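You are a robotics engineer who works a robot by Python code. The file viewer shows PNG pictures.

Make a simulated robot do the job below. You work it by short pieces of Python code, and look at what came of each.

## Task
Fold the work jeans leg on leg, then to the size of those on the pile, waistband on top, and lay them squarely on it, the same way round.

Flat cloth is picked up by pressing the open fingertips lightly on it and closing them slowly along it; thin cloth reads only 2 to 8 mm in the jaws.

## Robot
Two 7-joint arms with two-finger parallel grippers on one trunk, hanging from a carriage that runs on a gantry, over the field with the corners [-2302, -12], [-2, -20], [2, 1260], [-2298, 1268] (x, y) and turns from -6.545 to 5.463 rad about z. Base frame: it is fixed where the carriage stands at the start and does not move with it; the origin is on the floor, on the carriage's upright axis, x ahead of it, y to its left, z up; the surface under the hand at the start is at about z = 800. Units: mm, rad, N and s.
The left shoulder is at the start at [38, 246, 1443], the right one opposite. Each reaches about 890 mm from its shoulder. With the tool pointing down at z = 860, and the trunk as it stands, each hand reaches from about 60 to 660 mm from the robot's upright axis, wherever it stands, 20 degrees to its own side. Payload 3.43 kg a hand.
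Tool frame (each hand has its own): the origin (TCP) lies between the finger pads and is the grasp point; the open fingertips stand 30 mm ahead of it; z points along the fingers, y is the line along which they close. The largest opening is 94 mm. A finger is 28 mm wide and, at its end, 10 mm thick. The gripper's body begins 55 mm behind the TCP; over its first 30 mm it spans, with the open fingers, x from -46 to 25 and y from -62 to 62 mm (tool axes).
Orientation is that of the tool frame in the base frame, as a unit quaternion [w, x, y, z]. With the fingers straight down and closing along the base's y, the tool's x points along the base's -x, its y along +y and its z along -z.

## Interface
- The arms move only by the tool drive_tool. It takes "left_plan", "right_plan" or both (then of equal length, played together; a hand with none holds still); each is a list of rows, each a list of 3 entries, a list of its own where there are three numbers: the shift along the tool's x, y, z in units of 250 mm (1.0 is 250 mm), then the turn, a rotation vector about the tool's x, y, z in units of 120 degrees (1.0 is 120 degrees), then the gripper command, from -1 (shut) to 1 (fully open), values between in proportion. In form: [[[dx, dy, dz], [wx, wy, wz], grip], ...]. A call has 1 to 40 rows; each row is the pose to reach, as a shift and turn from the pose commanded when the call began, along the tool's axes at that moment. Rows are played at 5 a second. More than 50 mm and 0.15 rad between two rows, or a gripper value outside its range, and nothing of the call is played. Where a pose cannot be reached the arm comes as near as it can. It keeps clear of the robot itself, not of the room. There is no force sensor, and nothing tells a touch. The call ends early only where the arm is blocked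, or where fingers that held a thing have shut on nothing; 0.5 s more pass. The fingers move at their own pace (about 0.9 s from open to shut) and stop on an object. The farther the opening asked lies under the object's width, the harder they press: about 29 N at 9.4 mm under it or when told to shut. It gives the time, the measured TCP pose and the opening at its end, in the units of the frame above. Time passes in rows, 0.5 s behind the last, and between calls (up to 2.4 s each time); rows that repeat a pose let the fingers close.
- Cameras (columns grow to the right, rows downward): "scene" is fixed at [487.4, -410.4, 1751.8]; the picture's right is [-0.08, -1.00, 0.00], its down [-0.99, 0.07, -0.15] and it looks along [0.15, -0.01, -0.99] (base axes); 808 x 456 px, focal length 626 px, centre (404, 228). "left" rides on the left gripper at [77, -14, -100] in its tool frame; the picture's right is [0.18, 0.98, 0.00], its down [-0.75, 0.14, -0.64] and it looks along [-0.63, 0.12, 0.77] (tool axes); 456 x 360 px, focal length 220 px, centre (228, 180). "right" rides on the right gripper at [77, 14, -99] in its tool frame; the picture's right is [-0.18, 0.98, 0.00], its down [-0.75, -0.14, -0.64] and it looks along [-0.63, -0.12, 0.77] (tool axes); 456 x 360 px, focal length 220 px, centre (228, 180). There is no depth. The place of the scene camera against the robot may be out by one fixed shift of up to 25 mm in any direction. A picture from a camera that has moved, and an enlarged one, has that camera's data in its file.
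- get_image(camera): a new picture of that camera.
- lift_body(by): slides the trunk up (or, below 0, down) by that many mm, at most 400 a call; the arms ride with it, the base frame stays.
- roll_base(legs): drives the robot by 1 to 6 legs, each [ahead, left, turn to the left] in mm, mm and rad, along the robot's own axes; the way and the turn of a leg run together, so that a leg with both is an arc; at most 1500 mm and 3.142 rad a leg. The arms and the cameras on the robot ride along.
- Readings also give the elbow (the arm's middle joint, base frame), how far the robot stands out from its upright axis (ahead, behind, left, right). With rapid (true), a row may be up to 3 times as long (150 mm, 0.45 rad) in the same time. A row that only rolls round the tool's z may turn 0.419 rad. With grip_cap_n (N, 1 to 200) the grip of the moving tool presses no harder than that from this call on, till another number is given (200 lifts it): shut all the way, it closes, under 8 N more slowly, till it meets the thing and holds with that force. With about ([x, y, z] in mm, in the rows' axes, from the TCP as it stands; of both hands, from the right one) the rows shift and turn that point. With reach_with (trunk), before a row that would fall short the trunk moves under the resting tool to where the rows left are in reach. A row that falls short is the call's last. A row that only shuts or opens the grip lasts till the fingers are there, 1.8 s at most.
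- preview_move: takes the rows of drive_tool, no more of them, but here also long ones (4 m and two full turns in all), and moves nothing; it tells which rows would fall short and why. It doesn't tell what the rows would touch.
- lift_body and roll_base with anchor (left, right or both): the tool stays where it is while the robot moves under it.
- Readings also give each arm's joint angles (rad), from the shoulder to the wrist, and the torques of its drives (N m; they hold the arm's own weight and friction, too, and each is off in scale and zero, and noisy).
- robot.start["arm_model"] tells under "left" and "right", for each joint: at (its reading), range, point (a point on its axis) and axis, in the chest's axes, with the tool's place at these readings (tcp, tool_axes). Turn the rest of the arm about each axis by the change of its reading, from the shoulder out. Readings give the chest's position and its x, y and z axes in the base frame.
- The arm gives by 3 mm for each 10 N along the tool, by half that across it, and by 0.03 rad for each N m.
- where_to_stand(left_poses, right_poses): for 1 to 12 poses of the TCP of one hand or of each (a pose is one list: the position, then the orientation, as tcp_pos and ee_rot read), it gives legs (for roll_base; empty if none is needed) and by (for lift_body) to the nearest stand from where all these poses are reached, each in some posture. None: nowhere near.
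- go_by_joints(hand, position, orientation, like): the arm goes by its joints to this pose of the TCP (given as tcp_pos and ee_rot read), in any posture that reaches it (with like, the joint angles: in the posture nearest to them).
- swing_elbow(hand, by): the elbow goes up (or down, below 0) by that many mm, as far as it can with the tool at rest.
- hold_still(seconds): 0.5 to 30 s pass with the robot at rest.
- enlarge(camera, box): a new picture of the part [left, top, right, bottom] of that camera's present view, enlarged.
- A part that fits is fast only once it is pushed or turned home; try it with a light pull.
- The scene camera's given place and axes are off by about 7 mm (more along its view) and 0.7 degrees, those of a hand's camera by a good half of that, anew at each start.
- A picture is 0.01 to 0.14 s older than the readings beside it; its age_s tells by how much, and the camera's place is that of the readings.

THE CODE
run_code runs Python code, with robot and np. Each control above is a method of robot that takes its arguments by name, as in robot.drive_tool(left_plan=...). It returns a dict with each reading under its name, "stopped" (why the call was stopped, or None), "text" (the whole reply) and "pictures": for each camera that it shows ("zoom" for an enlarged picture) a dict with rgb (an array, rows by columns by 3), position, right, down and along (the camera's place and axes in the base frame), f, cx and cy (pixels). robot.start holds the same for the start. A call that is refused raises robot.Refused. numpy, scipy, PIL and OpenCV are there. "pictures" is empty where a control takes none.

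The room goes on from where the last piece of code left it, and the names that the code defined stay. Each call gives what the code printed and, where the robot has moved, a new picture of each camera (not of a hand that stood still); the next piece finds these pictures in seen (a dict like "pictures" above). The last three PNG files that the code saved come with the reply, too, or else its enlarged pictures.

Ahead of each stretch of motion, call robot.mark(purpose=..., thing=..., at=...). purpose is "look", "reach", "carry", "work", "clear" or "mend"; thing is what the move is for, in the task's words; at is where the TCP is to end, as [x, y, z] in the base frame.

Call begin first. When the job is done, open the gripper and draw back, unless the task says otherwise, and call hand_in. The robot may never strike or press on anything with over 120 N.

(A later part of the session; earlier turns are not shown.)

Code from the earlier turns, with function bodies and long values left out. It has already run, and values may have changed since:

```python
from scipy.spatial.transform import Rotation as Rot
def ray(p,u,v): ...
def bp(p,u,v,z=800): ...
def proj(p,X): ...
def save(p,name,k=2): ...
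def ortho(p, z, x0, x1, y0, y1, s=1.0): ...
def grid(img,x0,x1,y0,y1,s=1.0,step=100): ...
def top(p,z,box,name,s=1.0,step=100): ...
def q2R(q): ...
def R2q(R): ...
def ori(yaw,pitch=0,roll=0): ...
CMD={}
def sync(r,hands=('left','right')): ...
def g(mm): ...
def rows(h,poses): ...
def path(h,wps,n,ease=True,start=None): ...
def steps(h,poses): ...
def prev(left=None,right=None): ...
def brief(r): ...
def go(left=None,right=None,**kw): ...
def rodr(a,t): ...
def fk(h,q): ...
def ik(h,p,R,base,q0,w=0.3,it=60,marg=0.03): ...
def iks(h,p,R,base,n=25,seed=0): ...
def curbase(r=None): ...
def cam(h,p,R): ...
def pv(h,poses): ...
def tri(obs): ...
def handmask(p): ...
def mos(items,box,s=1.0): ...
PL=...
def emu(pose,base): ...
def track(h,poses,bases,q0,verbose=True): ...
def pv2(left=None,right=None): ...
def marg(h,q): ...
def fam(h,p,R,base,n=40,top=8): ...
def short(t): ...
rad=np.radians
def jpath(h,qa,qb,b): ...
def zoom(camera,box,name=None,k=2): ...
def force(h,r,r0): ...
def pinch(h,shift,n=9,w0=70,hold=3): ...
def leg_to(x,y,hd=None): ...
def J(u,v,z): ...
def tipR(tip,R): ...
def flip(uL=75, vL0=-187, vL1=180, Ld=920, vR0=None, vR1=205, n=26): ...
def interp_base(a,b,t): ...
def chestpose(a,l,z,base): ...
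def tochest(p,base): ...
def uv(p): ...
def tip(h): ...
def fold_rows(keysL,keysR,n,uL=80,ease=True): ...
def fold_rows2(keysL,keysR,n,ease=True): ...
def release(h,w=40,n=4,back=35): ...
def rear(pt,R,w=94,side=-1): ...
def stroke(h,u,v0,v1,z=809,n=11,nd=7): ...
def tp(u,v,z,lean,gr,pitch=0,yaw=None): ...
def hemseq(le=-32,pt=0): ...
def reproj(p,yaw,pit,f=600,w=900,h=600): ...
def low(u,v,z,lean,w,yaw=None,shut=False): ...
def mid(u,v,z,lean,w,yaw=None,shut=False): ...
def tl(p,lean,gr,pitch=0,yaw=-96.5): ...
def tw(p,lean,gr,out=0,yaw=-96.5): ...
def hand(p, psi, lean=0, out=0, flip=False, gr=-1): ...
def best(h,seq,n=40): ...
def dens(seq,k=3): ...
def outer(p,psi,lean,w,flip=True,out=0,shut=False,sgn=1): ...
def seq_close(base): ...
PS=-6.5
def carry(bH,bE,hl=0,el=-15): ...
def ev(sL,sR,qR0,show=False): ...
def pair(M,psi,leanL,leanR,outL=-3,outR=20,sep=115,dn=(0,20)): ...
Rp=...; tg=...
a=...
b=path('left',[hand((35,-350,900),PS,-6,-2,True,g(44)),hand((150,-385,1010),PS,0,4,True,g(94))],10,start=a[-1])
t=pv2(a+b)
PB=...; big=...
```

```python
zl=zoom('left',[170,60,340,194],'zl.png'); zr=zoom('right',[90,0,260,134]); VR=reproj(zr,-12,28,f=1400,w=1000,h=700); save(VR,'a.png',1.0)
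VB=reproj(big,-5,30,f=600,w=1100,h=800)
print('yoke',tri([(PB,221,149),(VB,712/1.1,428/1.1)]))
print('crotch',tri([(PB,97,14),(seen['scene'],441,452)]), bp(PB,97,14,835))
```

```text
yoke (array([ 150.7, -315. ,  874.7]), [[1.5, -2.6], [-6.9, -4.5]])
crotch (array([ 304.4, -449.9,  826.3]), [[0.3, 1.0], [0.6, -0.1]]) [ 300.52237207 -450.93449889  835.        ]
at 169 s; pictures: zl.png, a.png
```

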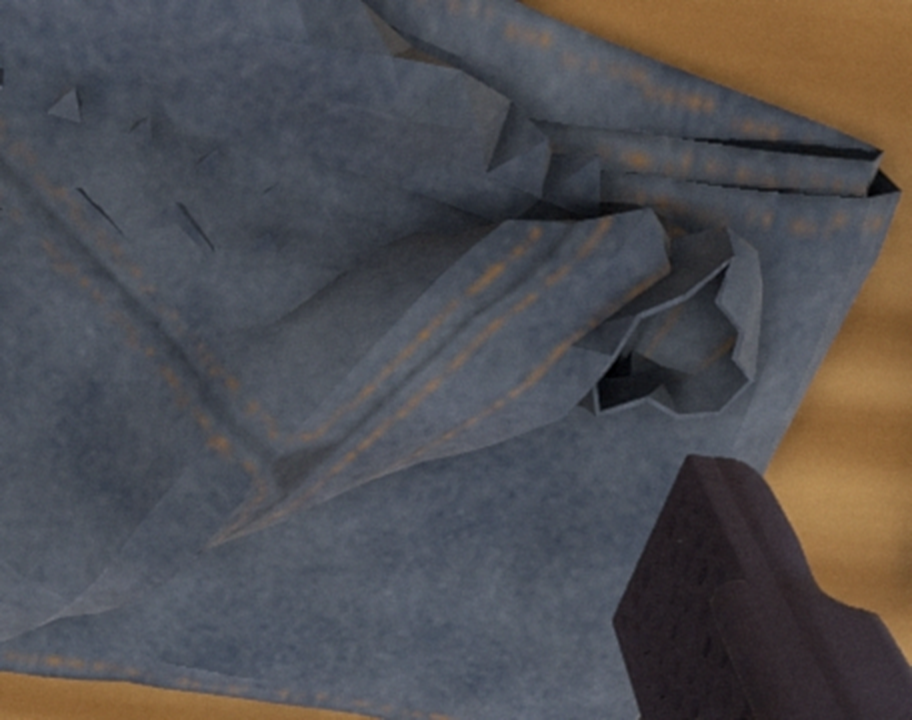

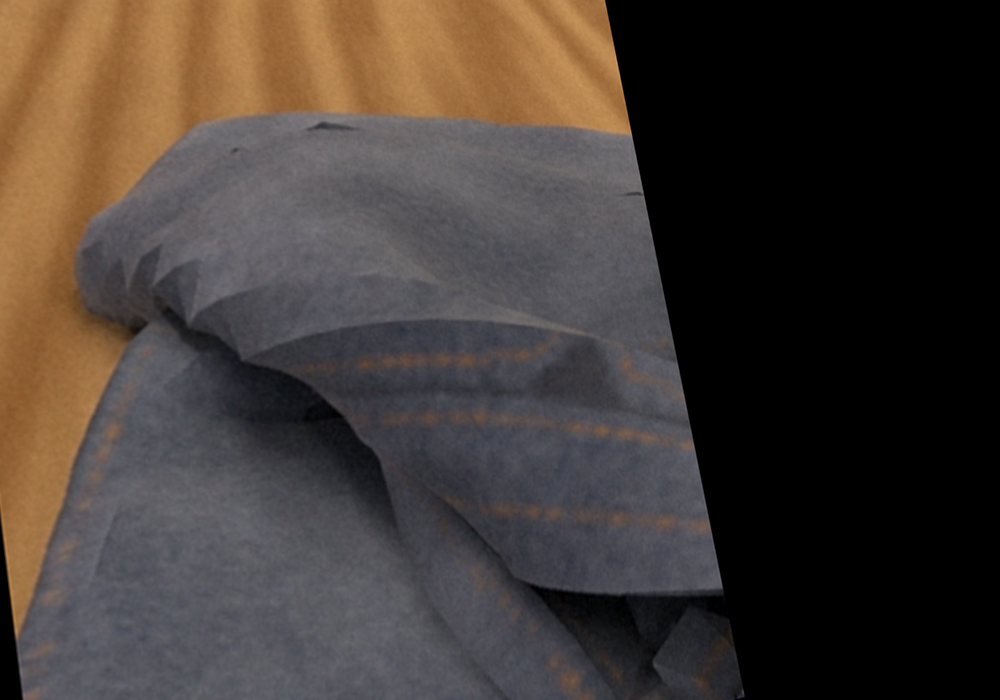

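```python
for q_ in [(522,580),(720,594),(440,498),(575,375)]:
    print(q_,[bp(VR,*q_,z).round()[:2].tolist() for z in (830,845,860,872)])
ps=-42; d=np.array([np.cos(rad(ps)),np.sin(rad(ps)),0]); Y0=np.array([146,-308,0.])
def out2(s,z,lean,w,shut=False): return outer(Y0+d*s+[0,0,z],ps,lean,w,True,0,shut,-1)
a=path('left',[out2(-50,900,8,94),out2(-46,836,9,92)],10)
b=[]
for i,w in enumerate([82,72,62,52,42,32,22,12,0]):
    wl=max(w+6,14); q=out2(-46+(92-wl)*0.72,836+ (92-wl)*0.06,9,wl); b.append((q[0],q[1],g(w)))
b+=[b[-1]]*3
Rr=[CMD['right']]*len(a+b)
t=pv2(a+b); print(t,steps('left',a+b))
if 'every row' in t:
    robot.mark(purpose="mend", thing="work jeans (centre of the waistband)", at=b[-1][0].tolist())
    r=go(a); zl=zoom('left',[100,30,380,251],'zl.png'); zr=zoom('right',[0,0,290,229]); save(reproj(zr,-10,25,f=800,w=1000,h=700),'a.png',1.0)
```

```text
(522, 580) [[133.0, -303.0], [114.0, -299.0], [95.0, -294.0], [80.0, -291.0]]
(720, 594) [[120.0, -344.0], [102.0, -336.0], [84.0, -328.0], [69.0, -322.0]]
(440, 498) [[168.0, -291.0], [146.0, -288.0], [124.0, -284.0], [106.0, -282.0]]
(575, 375) [[219.0, -338.0], [193.0, -331.0], [167.0, -323.0], [146.0, -318.0]]
every row is in reach (np.float64(23.7), 0.107)
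t 171.2 stopped None base [1.9, 85.0, -1.609] chest [-1.1, 81.9, 1361.1]
left [142.1, -305.7, 874.5] cmd [ 142.1 -304.5  872.8] dang 0.004 w 94.0 elbow [339.0, -290.0, 1312.0] 
   q [1.478, 0.393, -2.231, 1.85, -1.019, -0.38, -0.838] 
   tq [15.85, 0.66, 6.93, 0.61, -0.37, -0.13, -0.05]
right [-12.5, -205.7, 940.8] cmd [ -12.7 -205.4  942.1] dang 0.006 w 91.8 elbow [-473.0, -163.0, 1220.0] 
   q [1.072, 0.766, -2.189, 2.18, 0.267, -0.443, -1.185] 
   tq [12.52, 1.84, 6.13, 7.87, 1.31, 0.56, -0.02]
EXTRA ["left joints allow a turn about the tool's z of: [2.269, -4.014]"]
at 171 s; pictures: scene, left, zl.png, a.png
```

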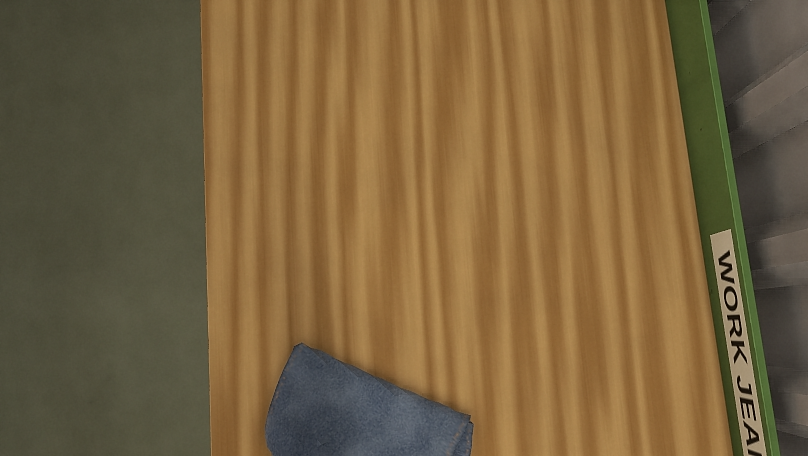

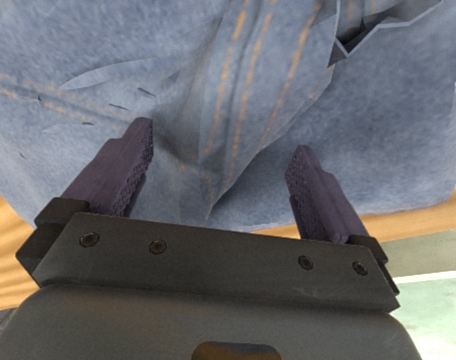

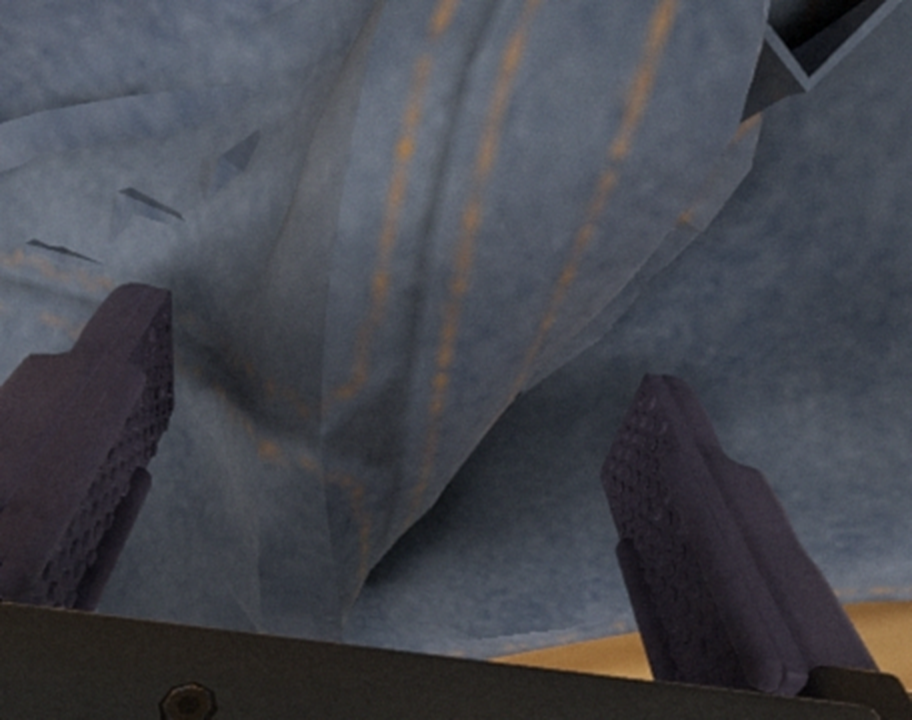

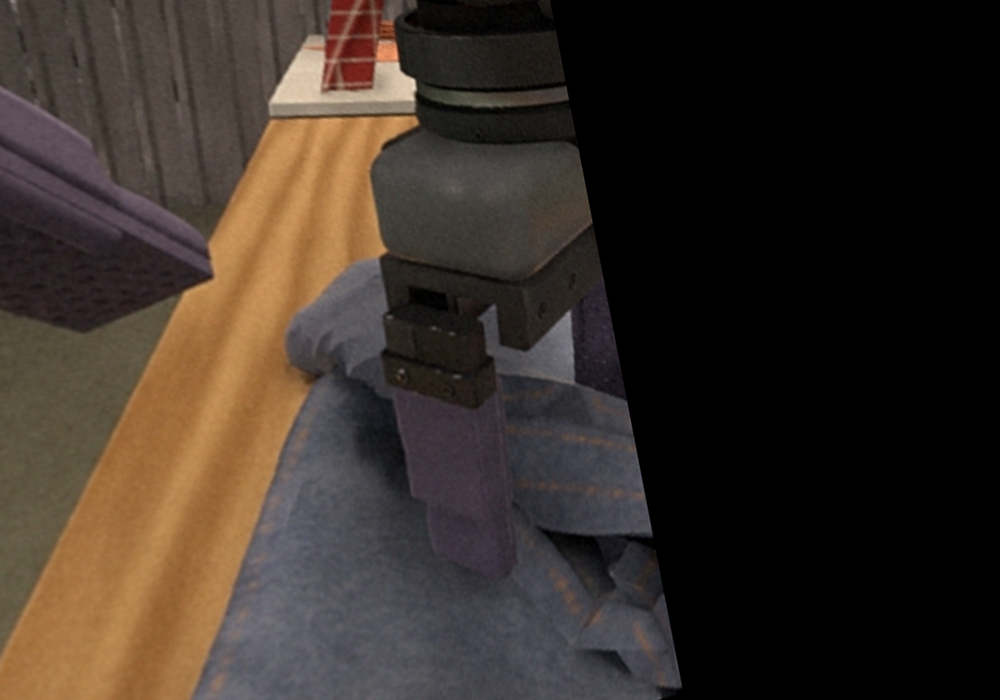

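```python
r=go(b,grip_cap_n=28); t0=tip('left'); print(t0)
zl=zoom('left',[100,30,380,251],'zl.png')
if r['left_grip_width']>3:
    Lp=path('left',[hand(t0+[-3,-8,45],-40,6,0,True),hand((150,-385,960),-25,0,0,True),hand((135,-455,985),-10,-5,0,True)],13)
    t=pv2(Lp); print(t,steps('left',Lp))
    if 'every row' in t:
        r=go(Lp); zr=zoom('right',[0,0,290,229]); save(reproj(zr,-10,25,f=800,w=1000,h=700),'a.png',1.0); save(robot.get_image(camera='left')['pictures']['left'],'b.png',2.2)
```

```text
t 179.2 stopped None base [1.9, 85.0, -1.609] chest [-1.1, 81.9, 1359.4]
left [155.1, -318.3, 873.7] cmd [ 155.2 -316.3  871.4] dang 0.002 w 7.0 elbow [353.0, -285.0, 1310.0] 
   q [1.473, 0.438, -2.211, 1.827, -1.021, -0.374, -0.902] 
   tq [15.89, -0.15, 6.79, 0.29, -0.25, -0.03, -0.15]
right [-12.5, -205.6, 941.0] cmd [ -12.7 -205.4  942.1] dang 0.006 w 91.8 elbow [-473.0, -163.0, 1219.0] 
   q [1.075, 0.768, -2.187, 2.185, 0.264, -0.447, -1.183] 
   tq [12.6, 1.82, 6.06, 7.69, 1.31, 0.59, -0.02]
EXTRA ["left joints allow a turn about the tool's z of: [2.269, -4.014]"]
[ 158.68831978 -319.42461445  841.77504126]
every row is in reach (np.float64(23.4), 0.069)
t 182.2 stopped None base [1.9, 85.0, -1.609] chest [-1.1, 82.0, 1360.5]
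left [139.0, -456.8, 1017.0] cmd [ 137.6 -455.5 1014.9] dang 0.006 w 7.0 elbow [369.0, -282.0, 1375.0] 
   q [1.655, 0.499, -1.955, 1.511, -1.157, 0.148, -0.686] 
   tq [19.7, -0.04, 9.35, -1.65, 0.35, 0.08, -0.05]
right [-12.5, -205.4, 940.9] cmd [ -12.7 -205.4  942.1] dang 0.006 w 91.8 elbow [-473.0, -163.0, 1220.0] 
   q [1.073, 0.766, -2.189, 2.182, 0.267, -0.445, -1.185] 
   tq [12.72, 2.07, 5.86, 7.65, 1.32, 0.65, -0.02]
EXTRA ["left joints allow a turn about the tool's z of: [2.618, -3.84]"]
at 183 s; pictures: scene, left, zl.png, a.png, b.png
```

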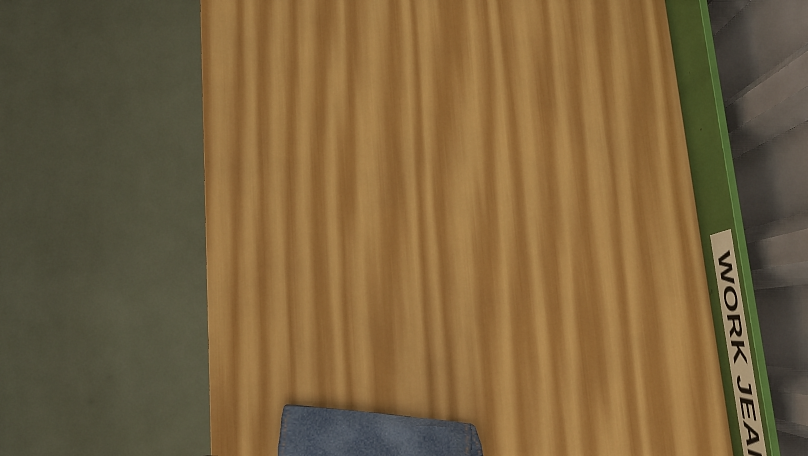

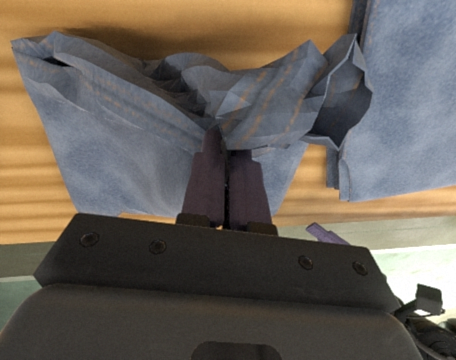

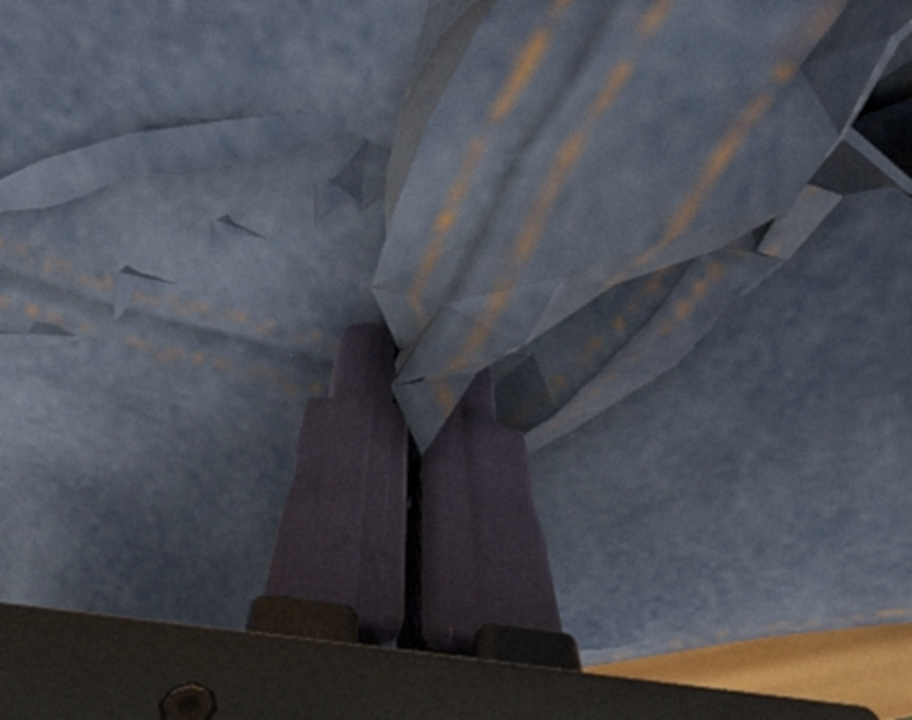

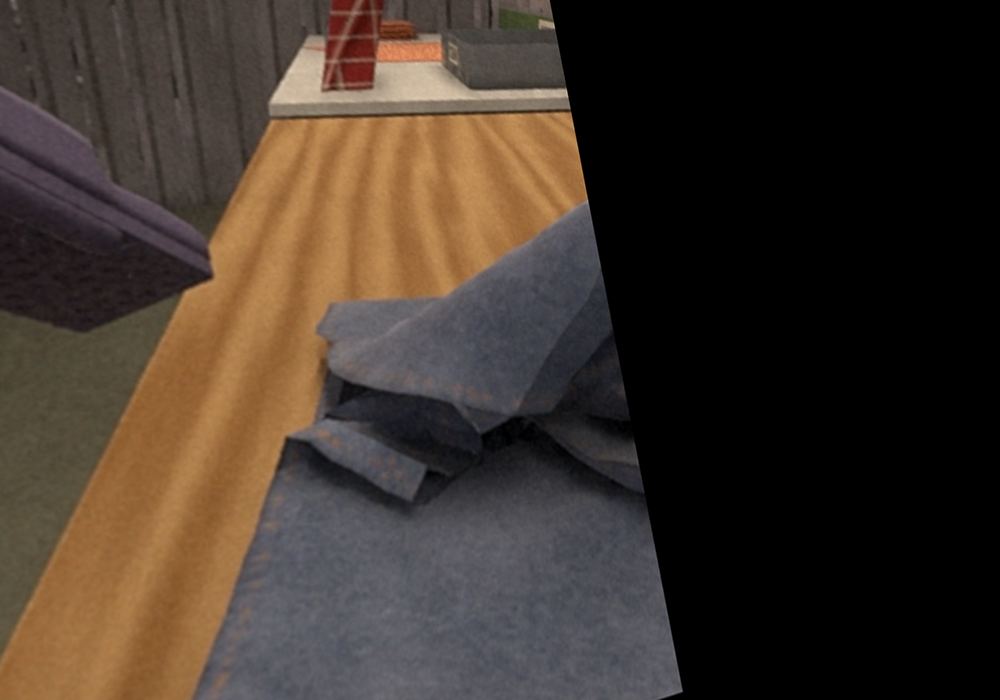

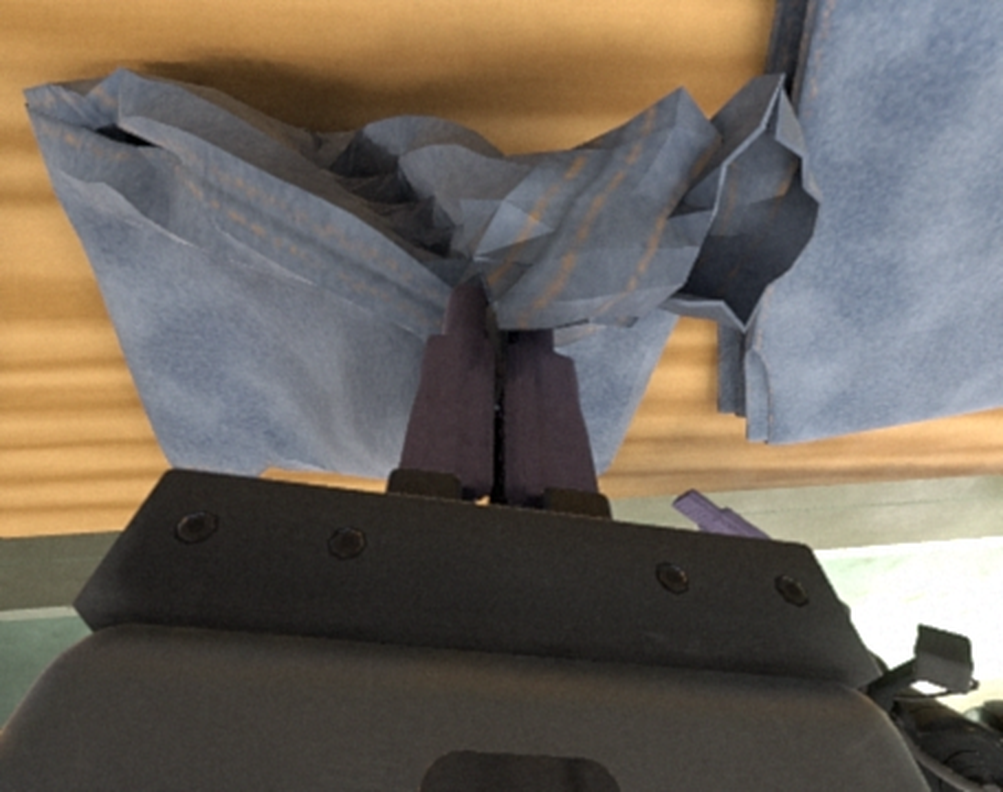

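```python
P21=dict(seen)
tg=hand((10,-270,935),-42,55,22,True,g(94)); c=cam('right',tg[0],tg[1])
print(c['position'].round(),[proj(c,x).round().tolist() for x in [(135,-455,985),(150,-400,830),(60,-470,950),(250,-300,830),(200,-450,850)]])
Rp=path('right',[tg],7); t=pv2(right=Rp); print(t,steps('right',Rp))
if 'every row' in t:
    robot.mark(purpose="mend", thing="work jeans (outer corners of the waistband)", at=tg[0].tolist())
    r=go(right=Rp); PA=robot.get_image(camera='right')['pictures']['right']
    big=zoom('right',[0,0,290,229]); save(big,'b.png',2); VB=reproj(big,-30,25,f=700,w=1100,h=800); save(VB,'a.png',1.0)
```

```text
[-107. -229. 1021.] [[89.0, 40.0], [213.0, 97.0], [128.0, -30.0], [204.0, 176.0], [182.0, 87.0]]
every row is in reach (np.float64(8.2), 0.109)
t 184.9 stopped None base [2.0, 85.0, -1.609] chest [-1.1, 82.2, 1360.4]
left [138.4, -456.7, 1017.0] cmd [ 137.6 -455.5 1014.9] dang 0.008 w 7.0 elbow [369.0, -283.0, 1375.0] 
   q [1.655, 0.499, -1.955, 1.513, -1.157, 0.148, -0.686] 
   tq [20.34, 0.11, 9.65, -2.59, 0.22, 0.3, 0.01]
right [-4.0, -247.9, 949.8] cmd [  -3.9 -248.8  951. ] dang 0.003 w 91.8 elbow [-416.0, -136.0, 1130.0] 
   q [0.745, 0.574, -2.053, 2.126, 0.981, -0.864, -1.492] 
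   tq [10.42, 0.11, 5.03, 8.06, 0.88, 0.85, -0.05]
EXTRA ["right joints allow a turn about the tool's z of: [5.411, -1.745]"]
at 185 s; pictures: scene, right, b.png, a.png
```

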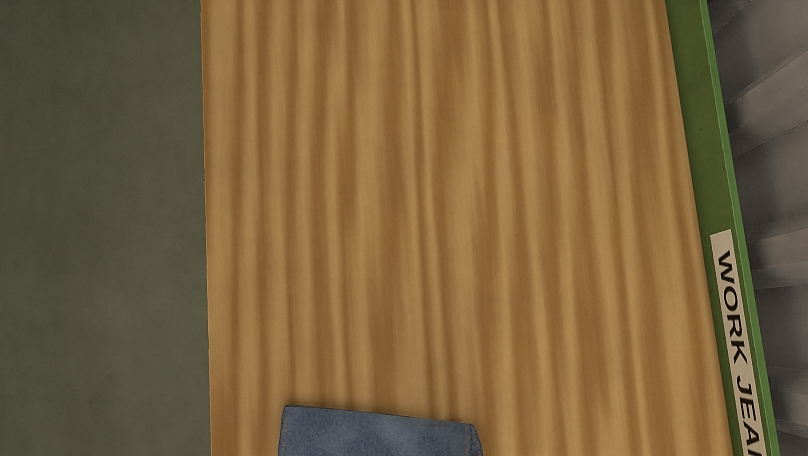

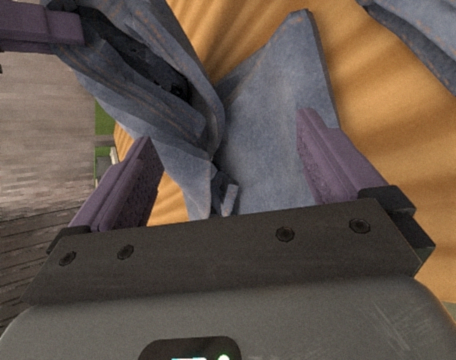

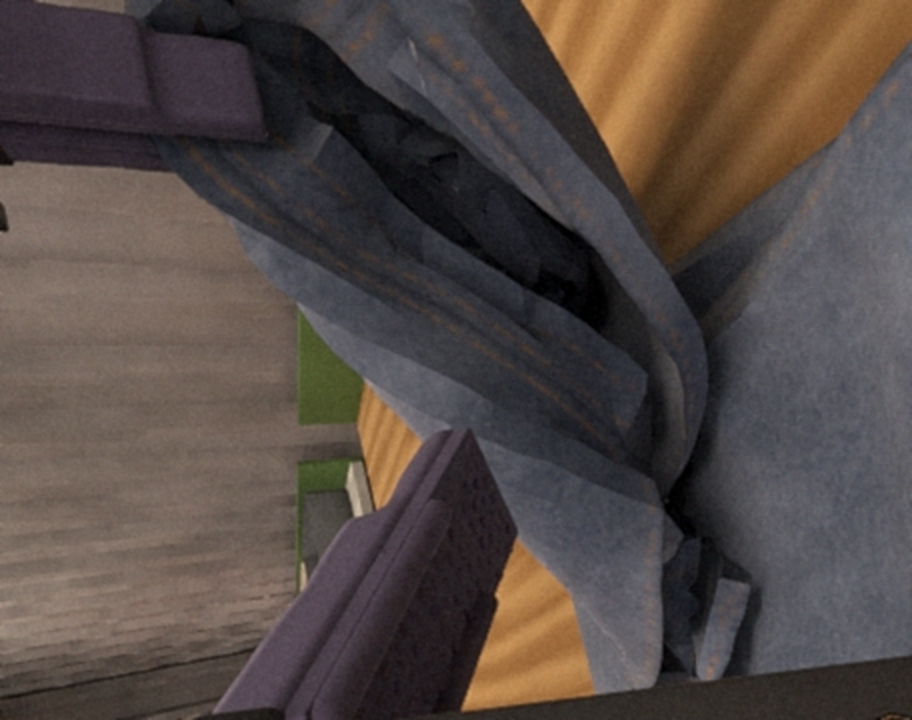

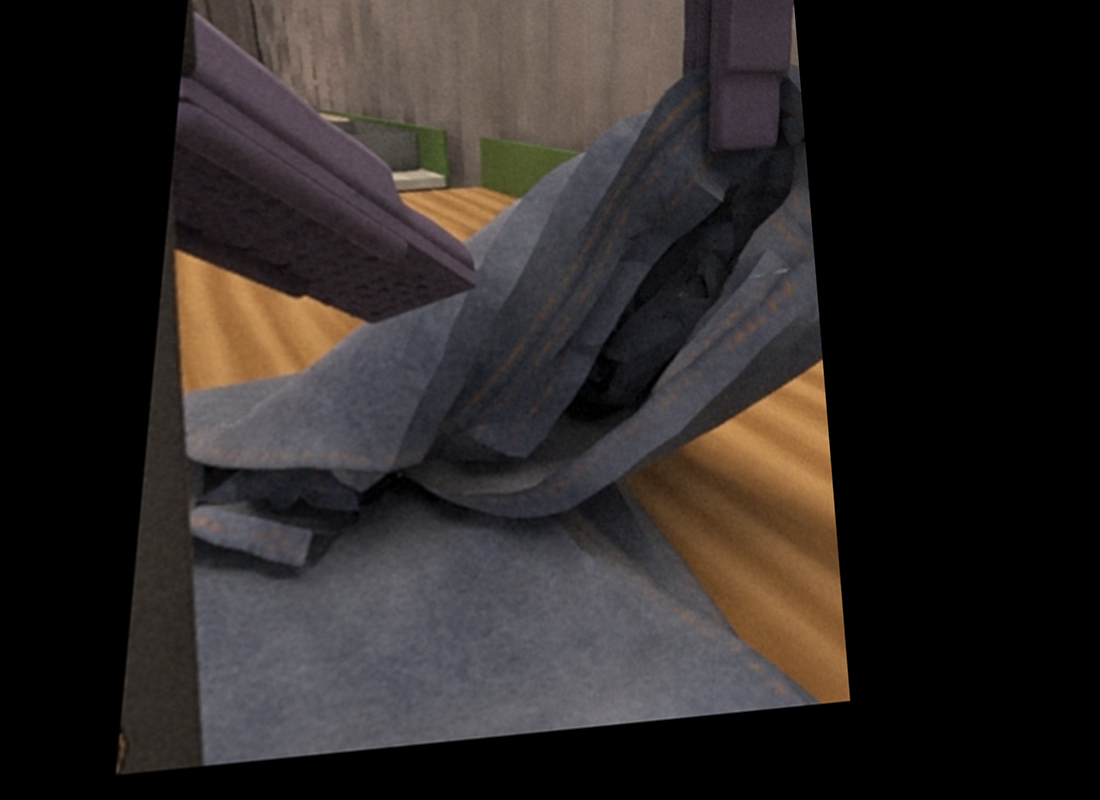

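```python
zl=zoom('left',[210,10,390,170],'zl.png',2.4)
z2=zoom('right',[20,0,200,142]); save(reproj(z2,-38,12,f=1500,w=1000,h=900),'a.png',1.0)
z3=zoom('left',[60,20,260,178],'b.png',2.2)
```

```text
at 185 s; pictures: zl.png, a.png, b.png
```

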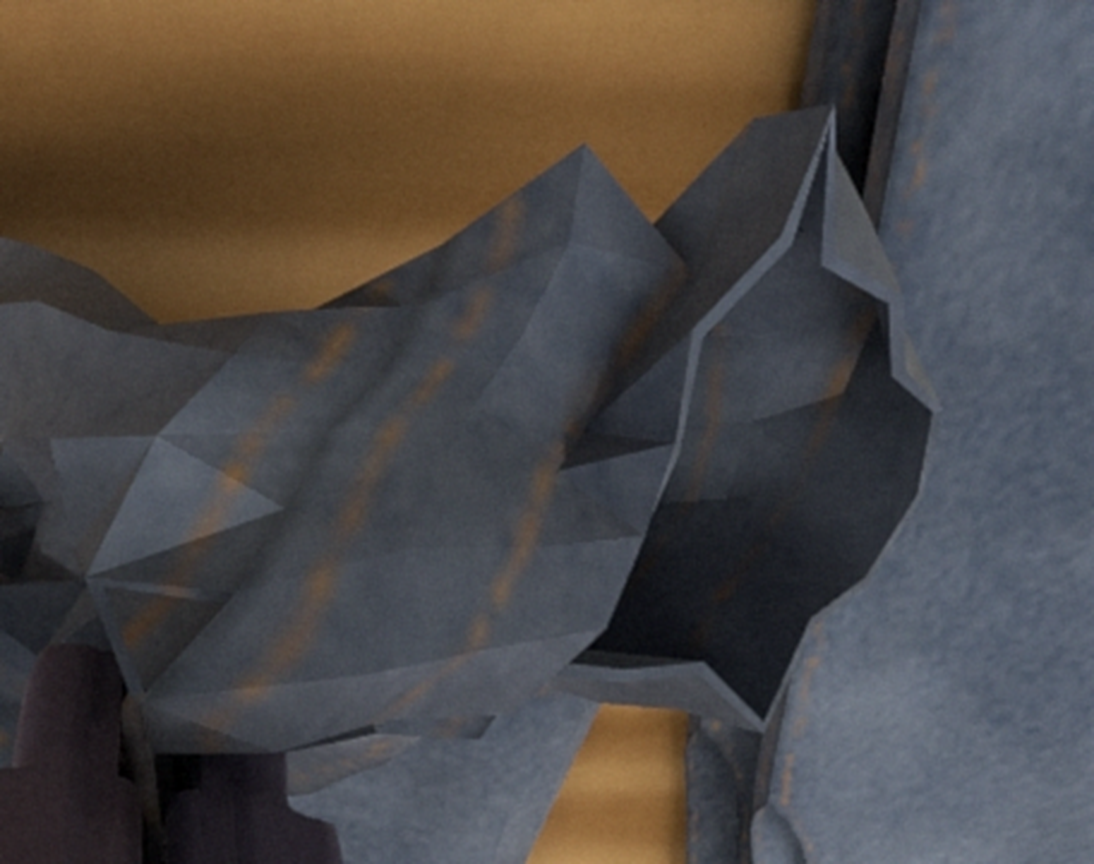

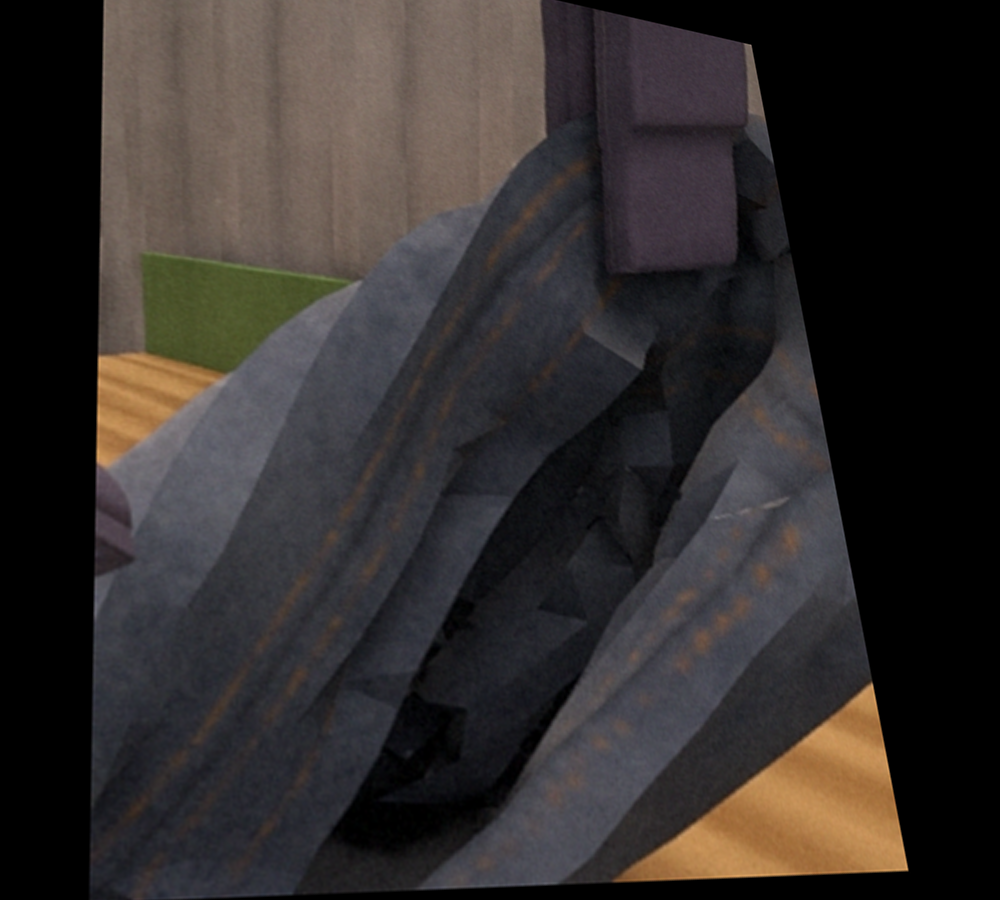

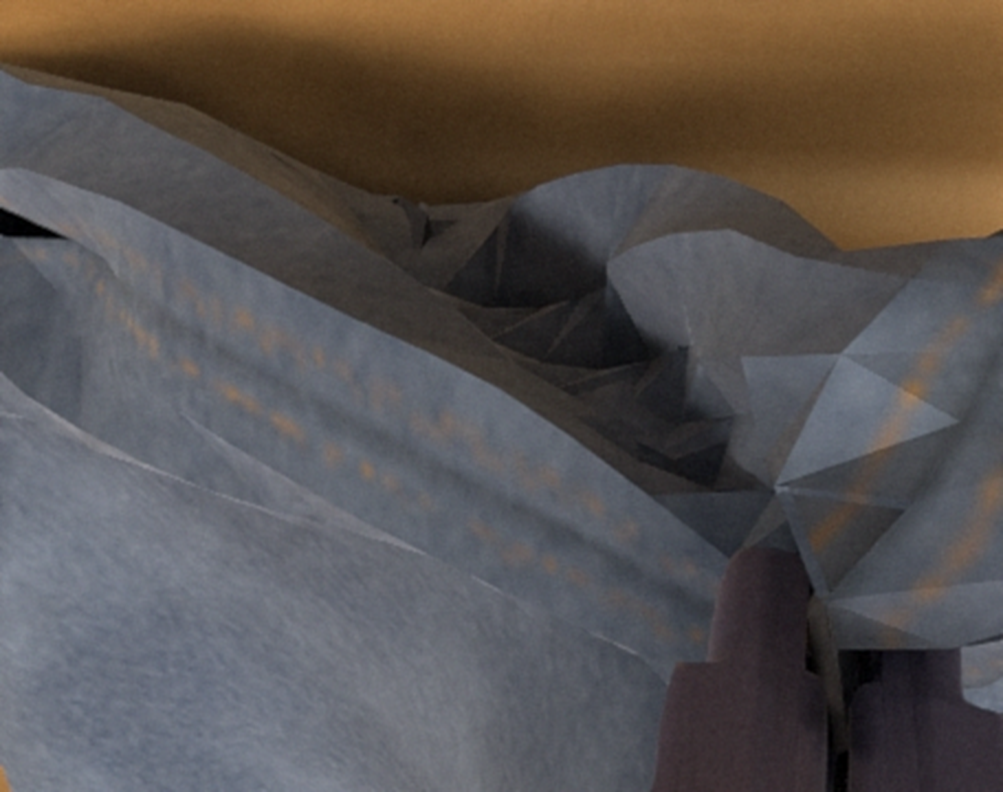

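```python
def onx(p,u,v,x): d=ray(p,u,v); return p['position']+d*(x-p['position'][0])/d[0]
for q_ in [(775,272),(735,320),(700,358),(620,450),(540,510),(510,450),(745,150)]:
    print(q_,[onx(VB,*q_,x).round().tolist() for x in (90,120,150,180)])
def frame(zdir,xdir):
    z=np.array(zdir,float); z/=np.linalg.norm(z); x=np.array(xdir,float); x-=z*(x@z); x/=np.linalg.norm(x); return Rot.from_matrix(np.c_[x,np.cross(z,x),z])
RG=frame([0.88,-0.3,-0.37],[-0.1,-0.68,0.72]); G=onx(VB,715,345,125)
pre=(tipR(G-RG.apply([0,0,75]),RG),RG,g(60)); c=cam('right',pre[0],pre[1]); print(G,pre[0],c['position'],proj(c,G))
Rp=path('right',[pre],10); print(pv2(right=Rp+[(tipR(G+RG.apply([0,0,25]),RG),RG,g(50))]),steps('right',Rp))
```

```text
(775, 272) [[90.0, -448.0, 947.0], [120.0, -481.0, 936.0], [150.0, -514.0, 925.0], [180.0, -548.0, 914.0]]
(735, 320) [[90.0, -428.0, 930.0], [120.0, -459.0, 916.0], [150.0, -489.0, 902.0], [180.0, -520.0, 888.0]]
(700, 358) [[90.0, -412.0, 917.0], [120.0, -439.0, 901.0], [150.0, -467.0, 885.0], [180.0, -495.0, 869.0]]
(620, 450) [[90.0, -374.0, 885.0], [120.0, -396.0, 864.0], [150.0, -418.0, 844.0], [180.0, -441.0, 823.0]]
(540, 510) [[90.0, -338.0, 869.0], [120.0, -354.0, 846.0], [150.0, -371.0, 823.0], [180.0, -388.0, 800.0]]
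(510, 450) [[90.0, -326.0, 898.0], [120.0, -340.0, 880.0], [150.0, -355.0, 861.0], [180.0, -370.0, 843.0]]
(745, 150) [[90.0, -423.0, 995.0], [120.0, -453.0, 991.0], [150.0, -483.0, 987.0], [180.0, -513.0, 984.0]]
[ 125.         -452.81229979  903.1297753 ] [  32.6600015  -421.33275485  941.95454739] [ -59.24735376 -457.40837765 1020.83475712] [227.18974036 104.40058606]
every row is in reach (np.float64(22.3), 0.113)
at 185 s; pictures: scene
```

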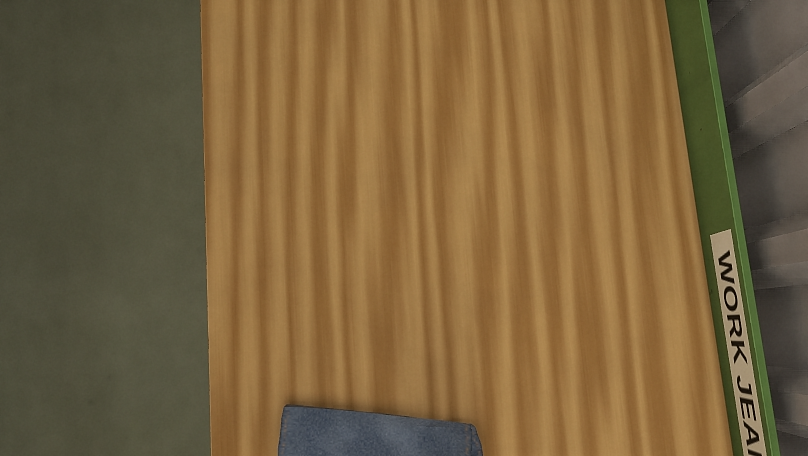

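```python
pre=(tipR(G-RG.apply([0,0,115]),RG),RG,g(60))
Rp=path('right',[pre],9); t=pv2(right=Rp); print(t,steps('right',Rp))
if 'every row' in t:
    robot.mark(purpose="mend", thing="work jeans (far half's side seam)", at=G.tolist())
    r=go(right=Rp); PC=robot.get_image(camera='right')['pictures']['right']
    big2=zoom('right',[70,0,360,229]); save(big2,'b.png',2); VC=reproj(big2,0,25,f=700,w=1100,h=800); save(VC,'a.png',1.0)
```

```text
every row is in reach (np.float64(22.7), 0.127)
t 187.9 stopped None base [1.9, 85.0, -1.609] chest [-1.1, 82.0, 1360.9]
left [138.4, -456.9, 1017.1] cmd [ 137.6 -455.5 1014.9] dang 0.008 w 7.0 elbow [369.0, -283.0, 1375.0] 
   q [1.655, 0.497, -1.955, 1.511, -1.155, 0.148, -0.686] 
   tq [19.94, 1.12, 9.9, -2.07, 0.27, 0.19, -0.04]
right [-2.2, -409.2, 955.6] cmd [  -2.5 -409.3  956.7] dang 0.002 w 58.9 elbow [-423.0, -217.0, 1243.0] 
   q [1.216, 0.586, -2.086, 1.606, 0.255, 0.145, -1.222] 
   tq [19.23, 0.56, 8.96, 3.81, 1.83, 0.33, 0.03]
EXTRA ["right joints allow a turn about the tool's z of: [5.411, -1.92]"]
at 188 s; pictures: scene, right, b.png, a.png
```

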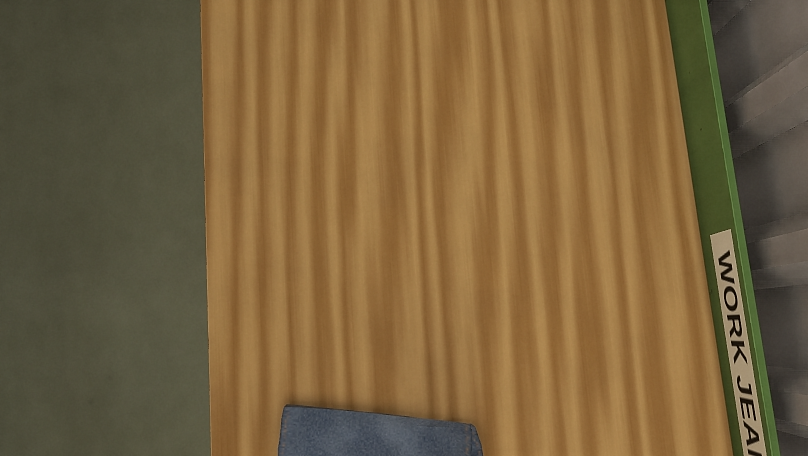

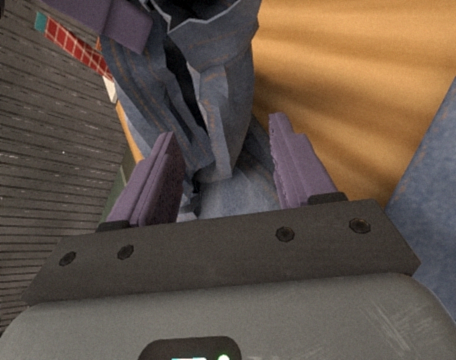

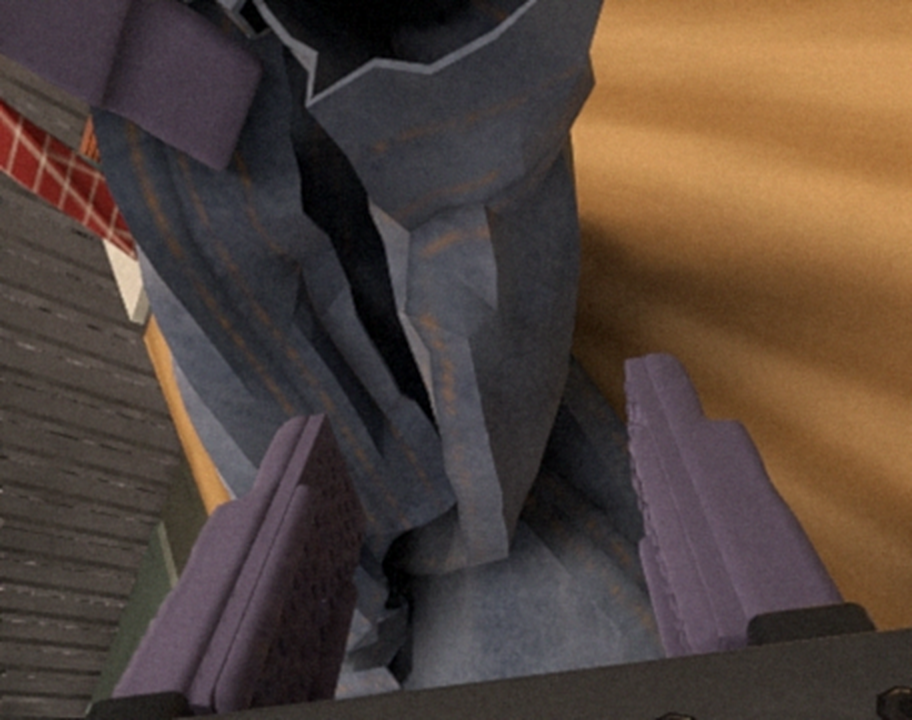

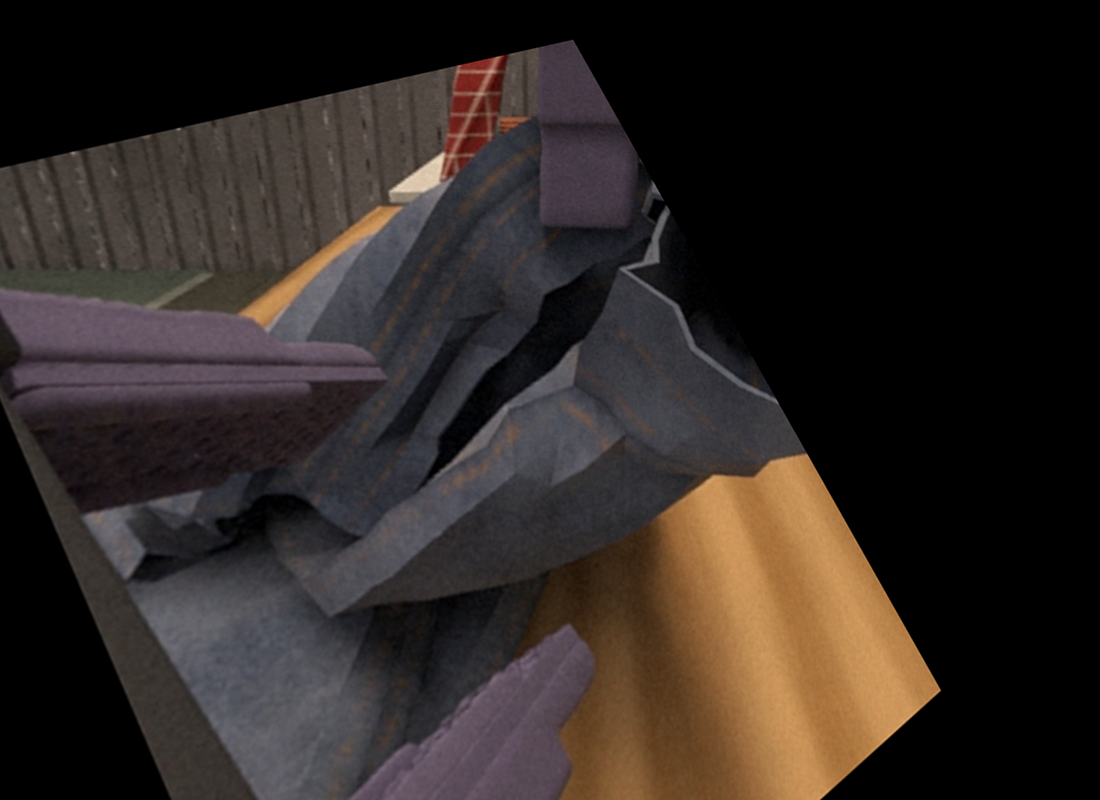

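```python
Lc=robot.get_image(camera='left')['pictures']['left']
print('corner',tri([(VC,622,268),(Lc,210+762/6.08,10+725/5.4)]))
print('crease',tri([(VC,510,408),(VB,757,274)]), tri([(VC,578,345),(VB,772,255)]))
print('sag',tri([(VC,330,615),(VB,545,517)]))
print('near corner',tri([(VC,362,536),(VB,528,457)]))
print('finger',tri([(VC,541,225),(VB,710,150)]), tip('left'))
zz=zoom('right',[130,0,270,110],'b.png',2.2)
```

```text
corner (array([  64.2, -460.9,  995.1]), [[-3.1, -1.7], [0.4, -1.2]])
crease (array([  86.5, -433.8,  948.7]), [[-0.0, -0.4], [0.1, 0.3]]) (array([ 100.4, -453.7,  956.6]), [[0.6, 18.5], [-2.1, -13.1]])
sag (array([ 122.3, -357.9,  839.9]), [[0.0, 1.0], [-0.3, -0.7]])
near corner (array([ 152. , -365.1,  855.1]), [[0.1, 3.2], [-1.0, -2.6]])
finger (array([ 129.4, -442.4,  991.4]), [[0.1, 1.3], [-0.1, -1.0]]) [ 135. -455.  985.]
at 188 s; pictures: b.png
```

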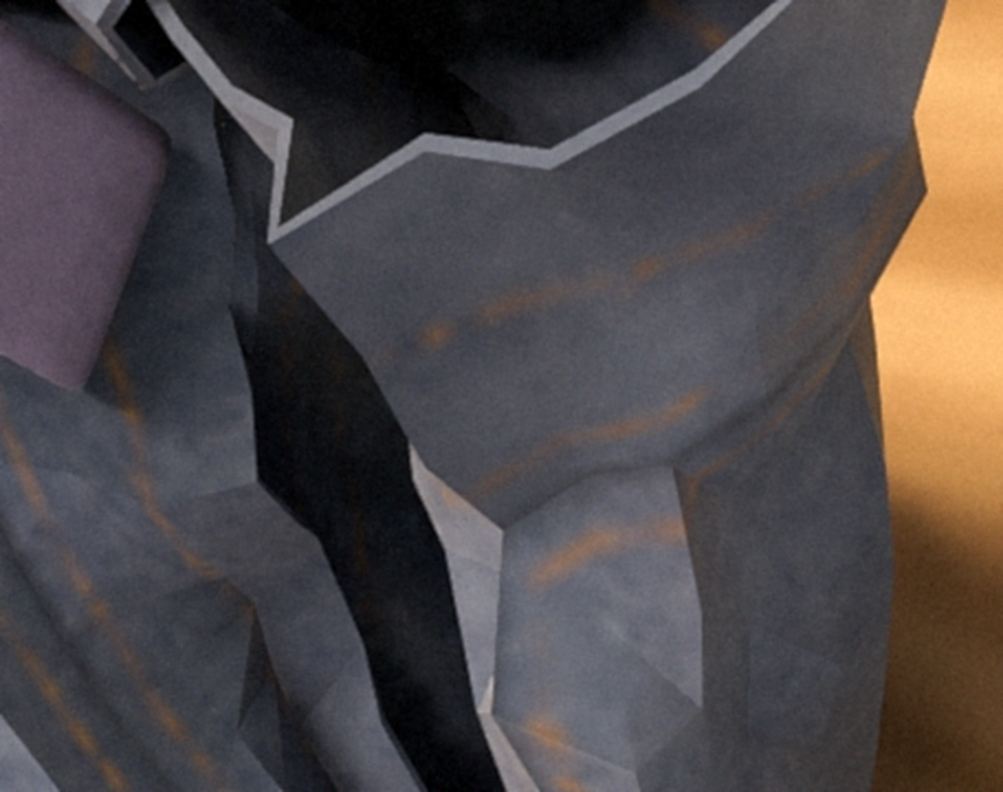

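```python
G=np.array([90,-427,938.]); RG=frame([0.72,-0.6,-0.35],[-0.33,-0.52,0.79]); zg=RG.apply([0,0,1])
a=path('right',[(tipR(G-zg*45,RG),RG,g(56)),(tipR(G+zg*26,RG),RG,g(56))],9)
t=pv2(right=a); print(t,steps('right',a))
if 'every row' in t:
    r=go(right=a); zr=zoom('right',[110,20,360,217],'zr.png'); zl=zoom('left',[180,0,456,218],'zl.png')
```

```text
every row is in reach (np.float64(21.8), 0.082)
t 190.2 stopped None base [1.9, 85.0, -1.609] chest [-1.2, 82.1, 1360.3]
left [138.2, -456.9, 1017.1] cmd [ 137.6 -455.5 1014.9] dang 0.008 w 7.0 elbow [369.0, -283.0, 1375.0] 
   q [1.655, 0.497, -1.955, 1.511, -1.157, 0.148, -0.686] 
   tq [20.19, 0.8, 9.86, -2.05, 0.41, 0.3, -0.08]
right [86.8, -424.8, 939.3] cmd [  87.1 -424.6  939.4] dang 0.006 w 56.0 elbow [-347.0, -223.0, 1184.0] 
   q [1.04, 0.349, -1.984, 1.532, 0.398, -0.351, -1.285] 
   tq [19.39, -0.82, 8.69, 4.92, 1.85, 0.32, -0.04]
EXTRA ["right joints allow a turn about the tool's z of: [5.585, -2.094]"]
at 191 s; pictures: scene, right, zr.png, zl.png
```

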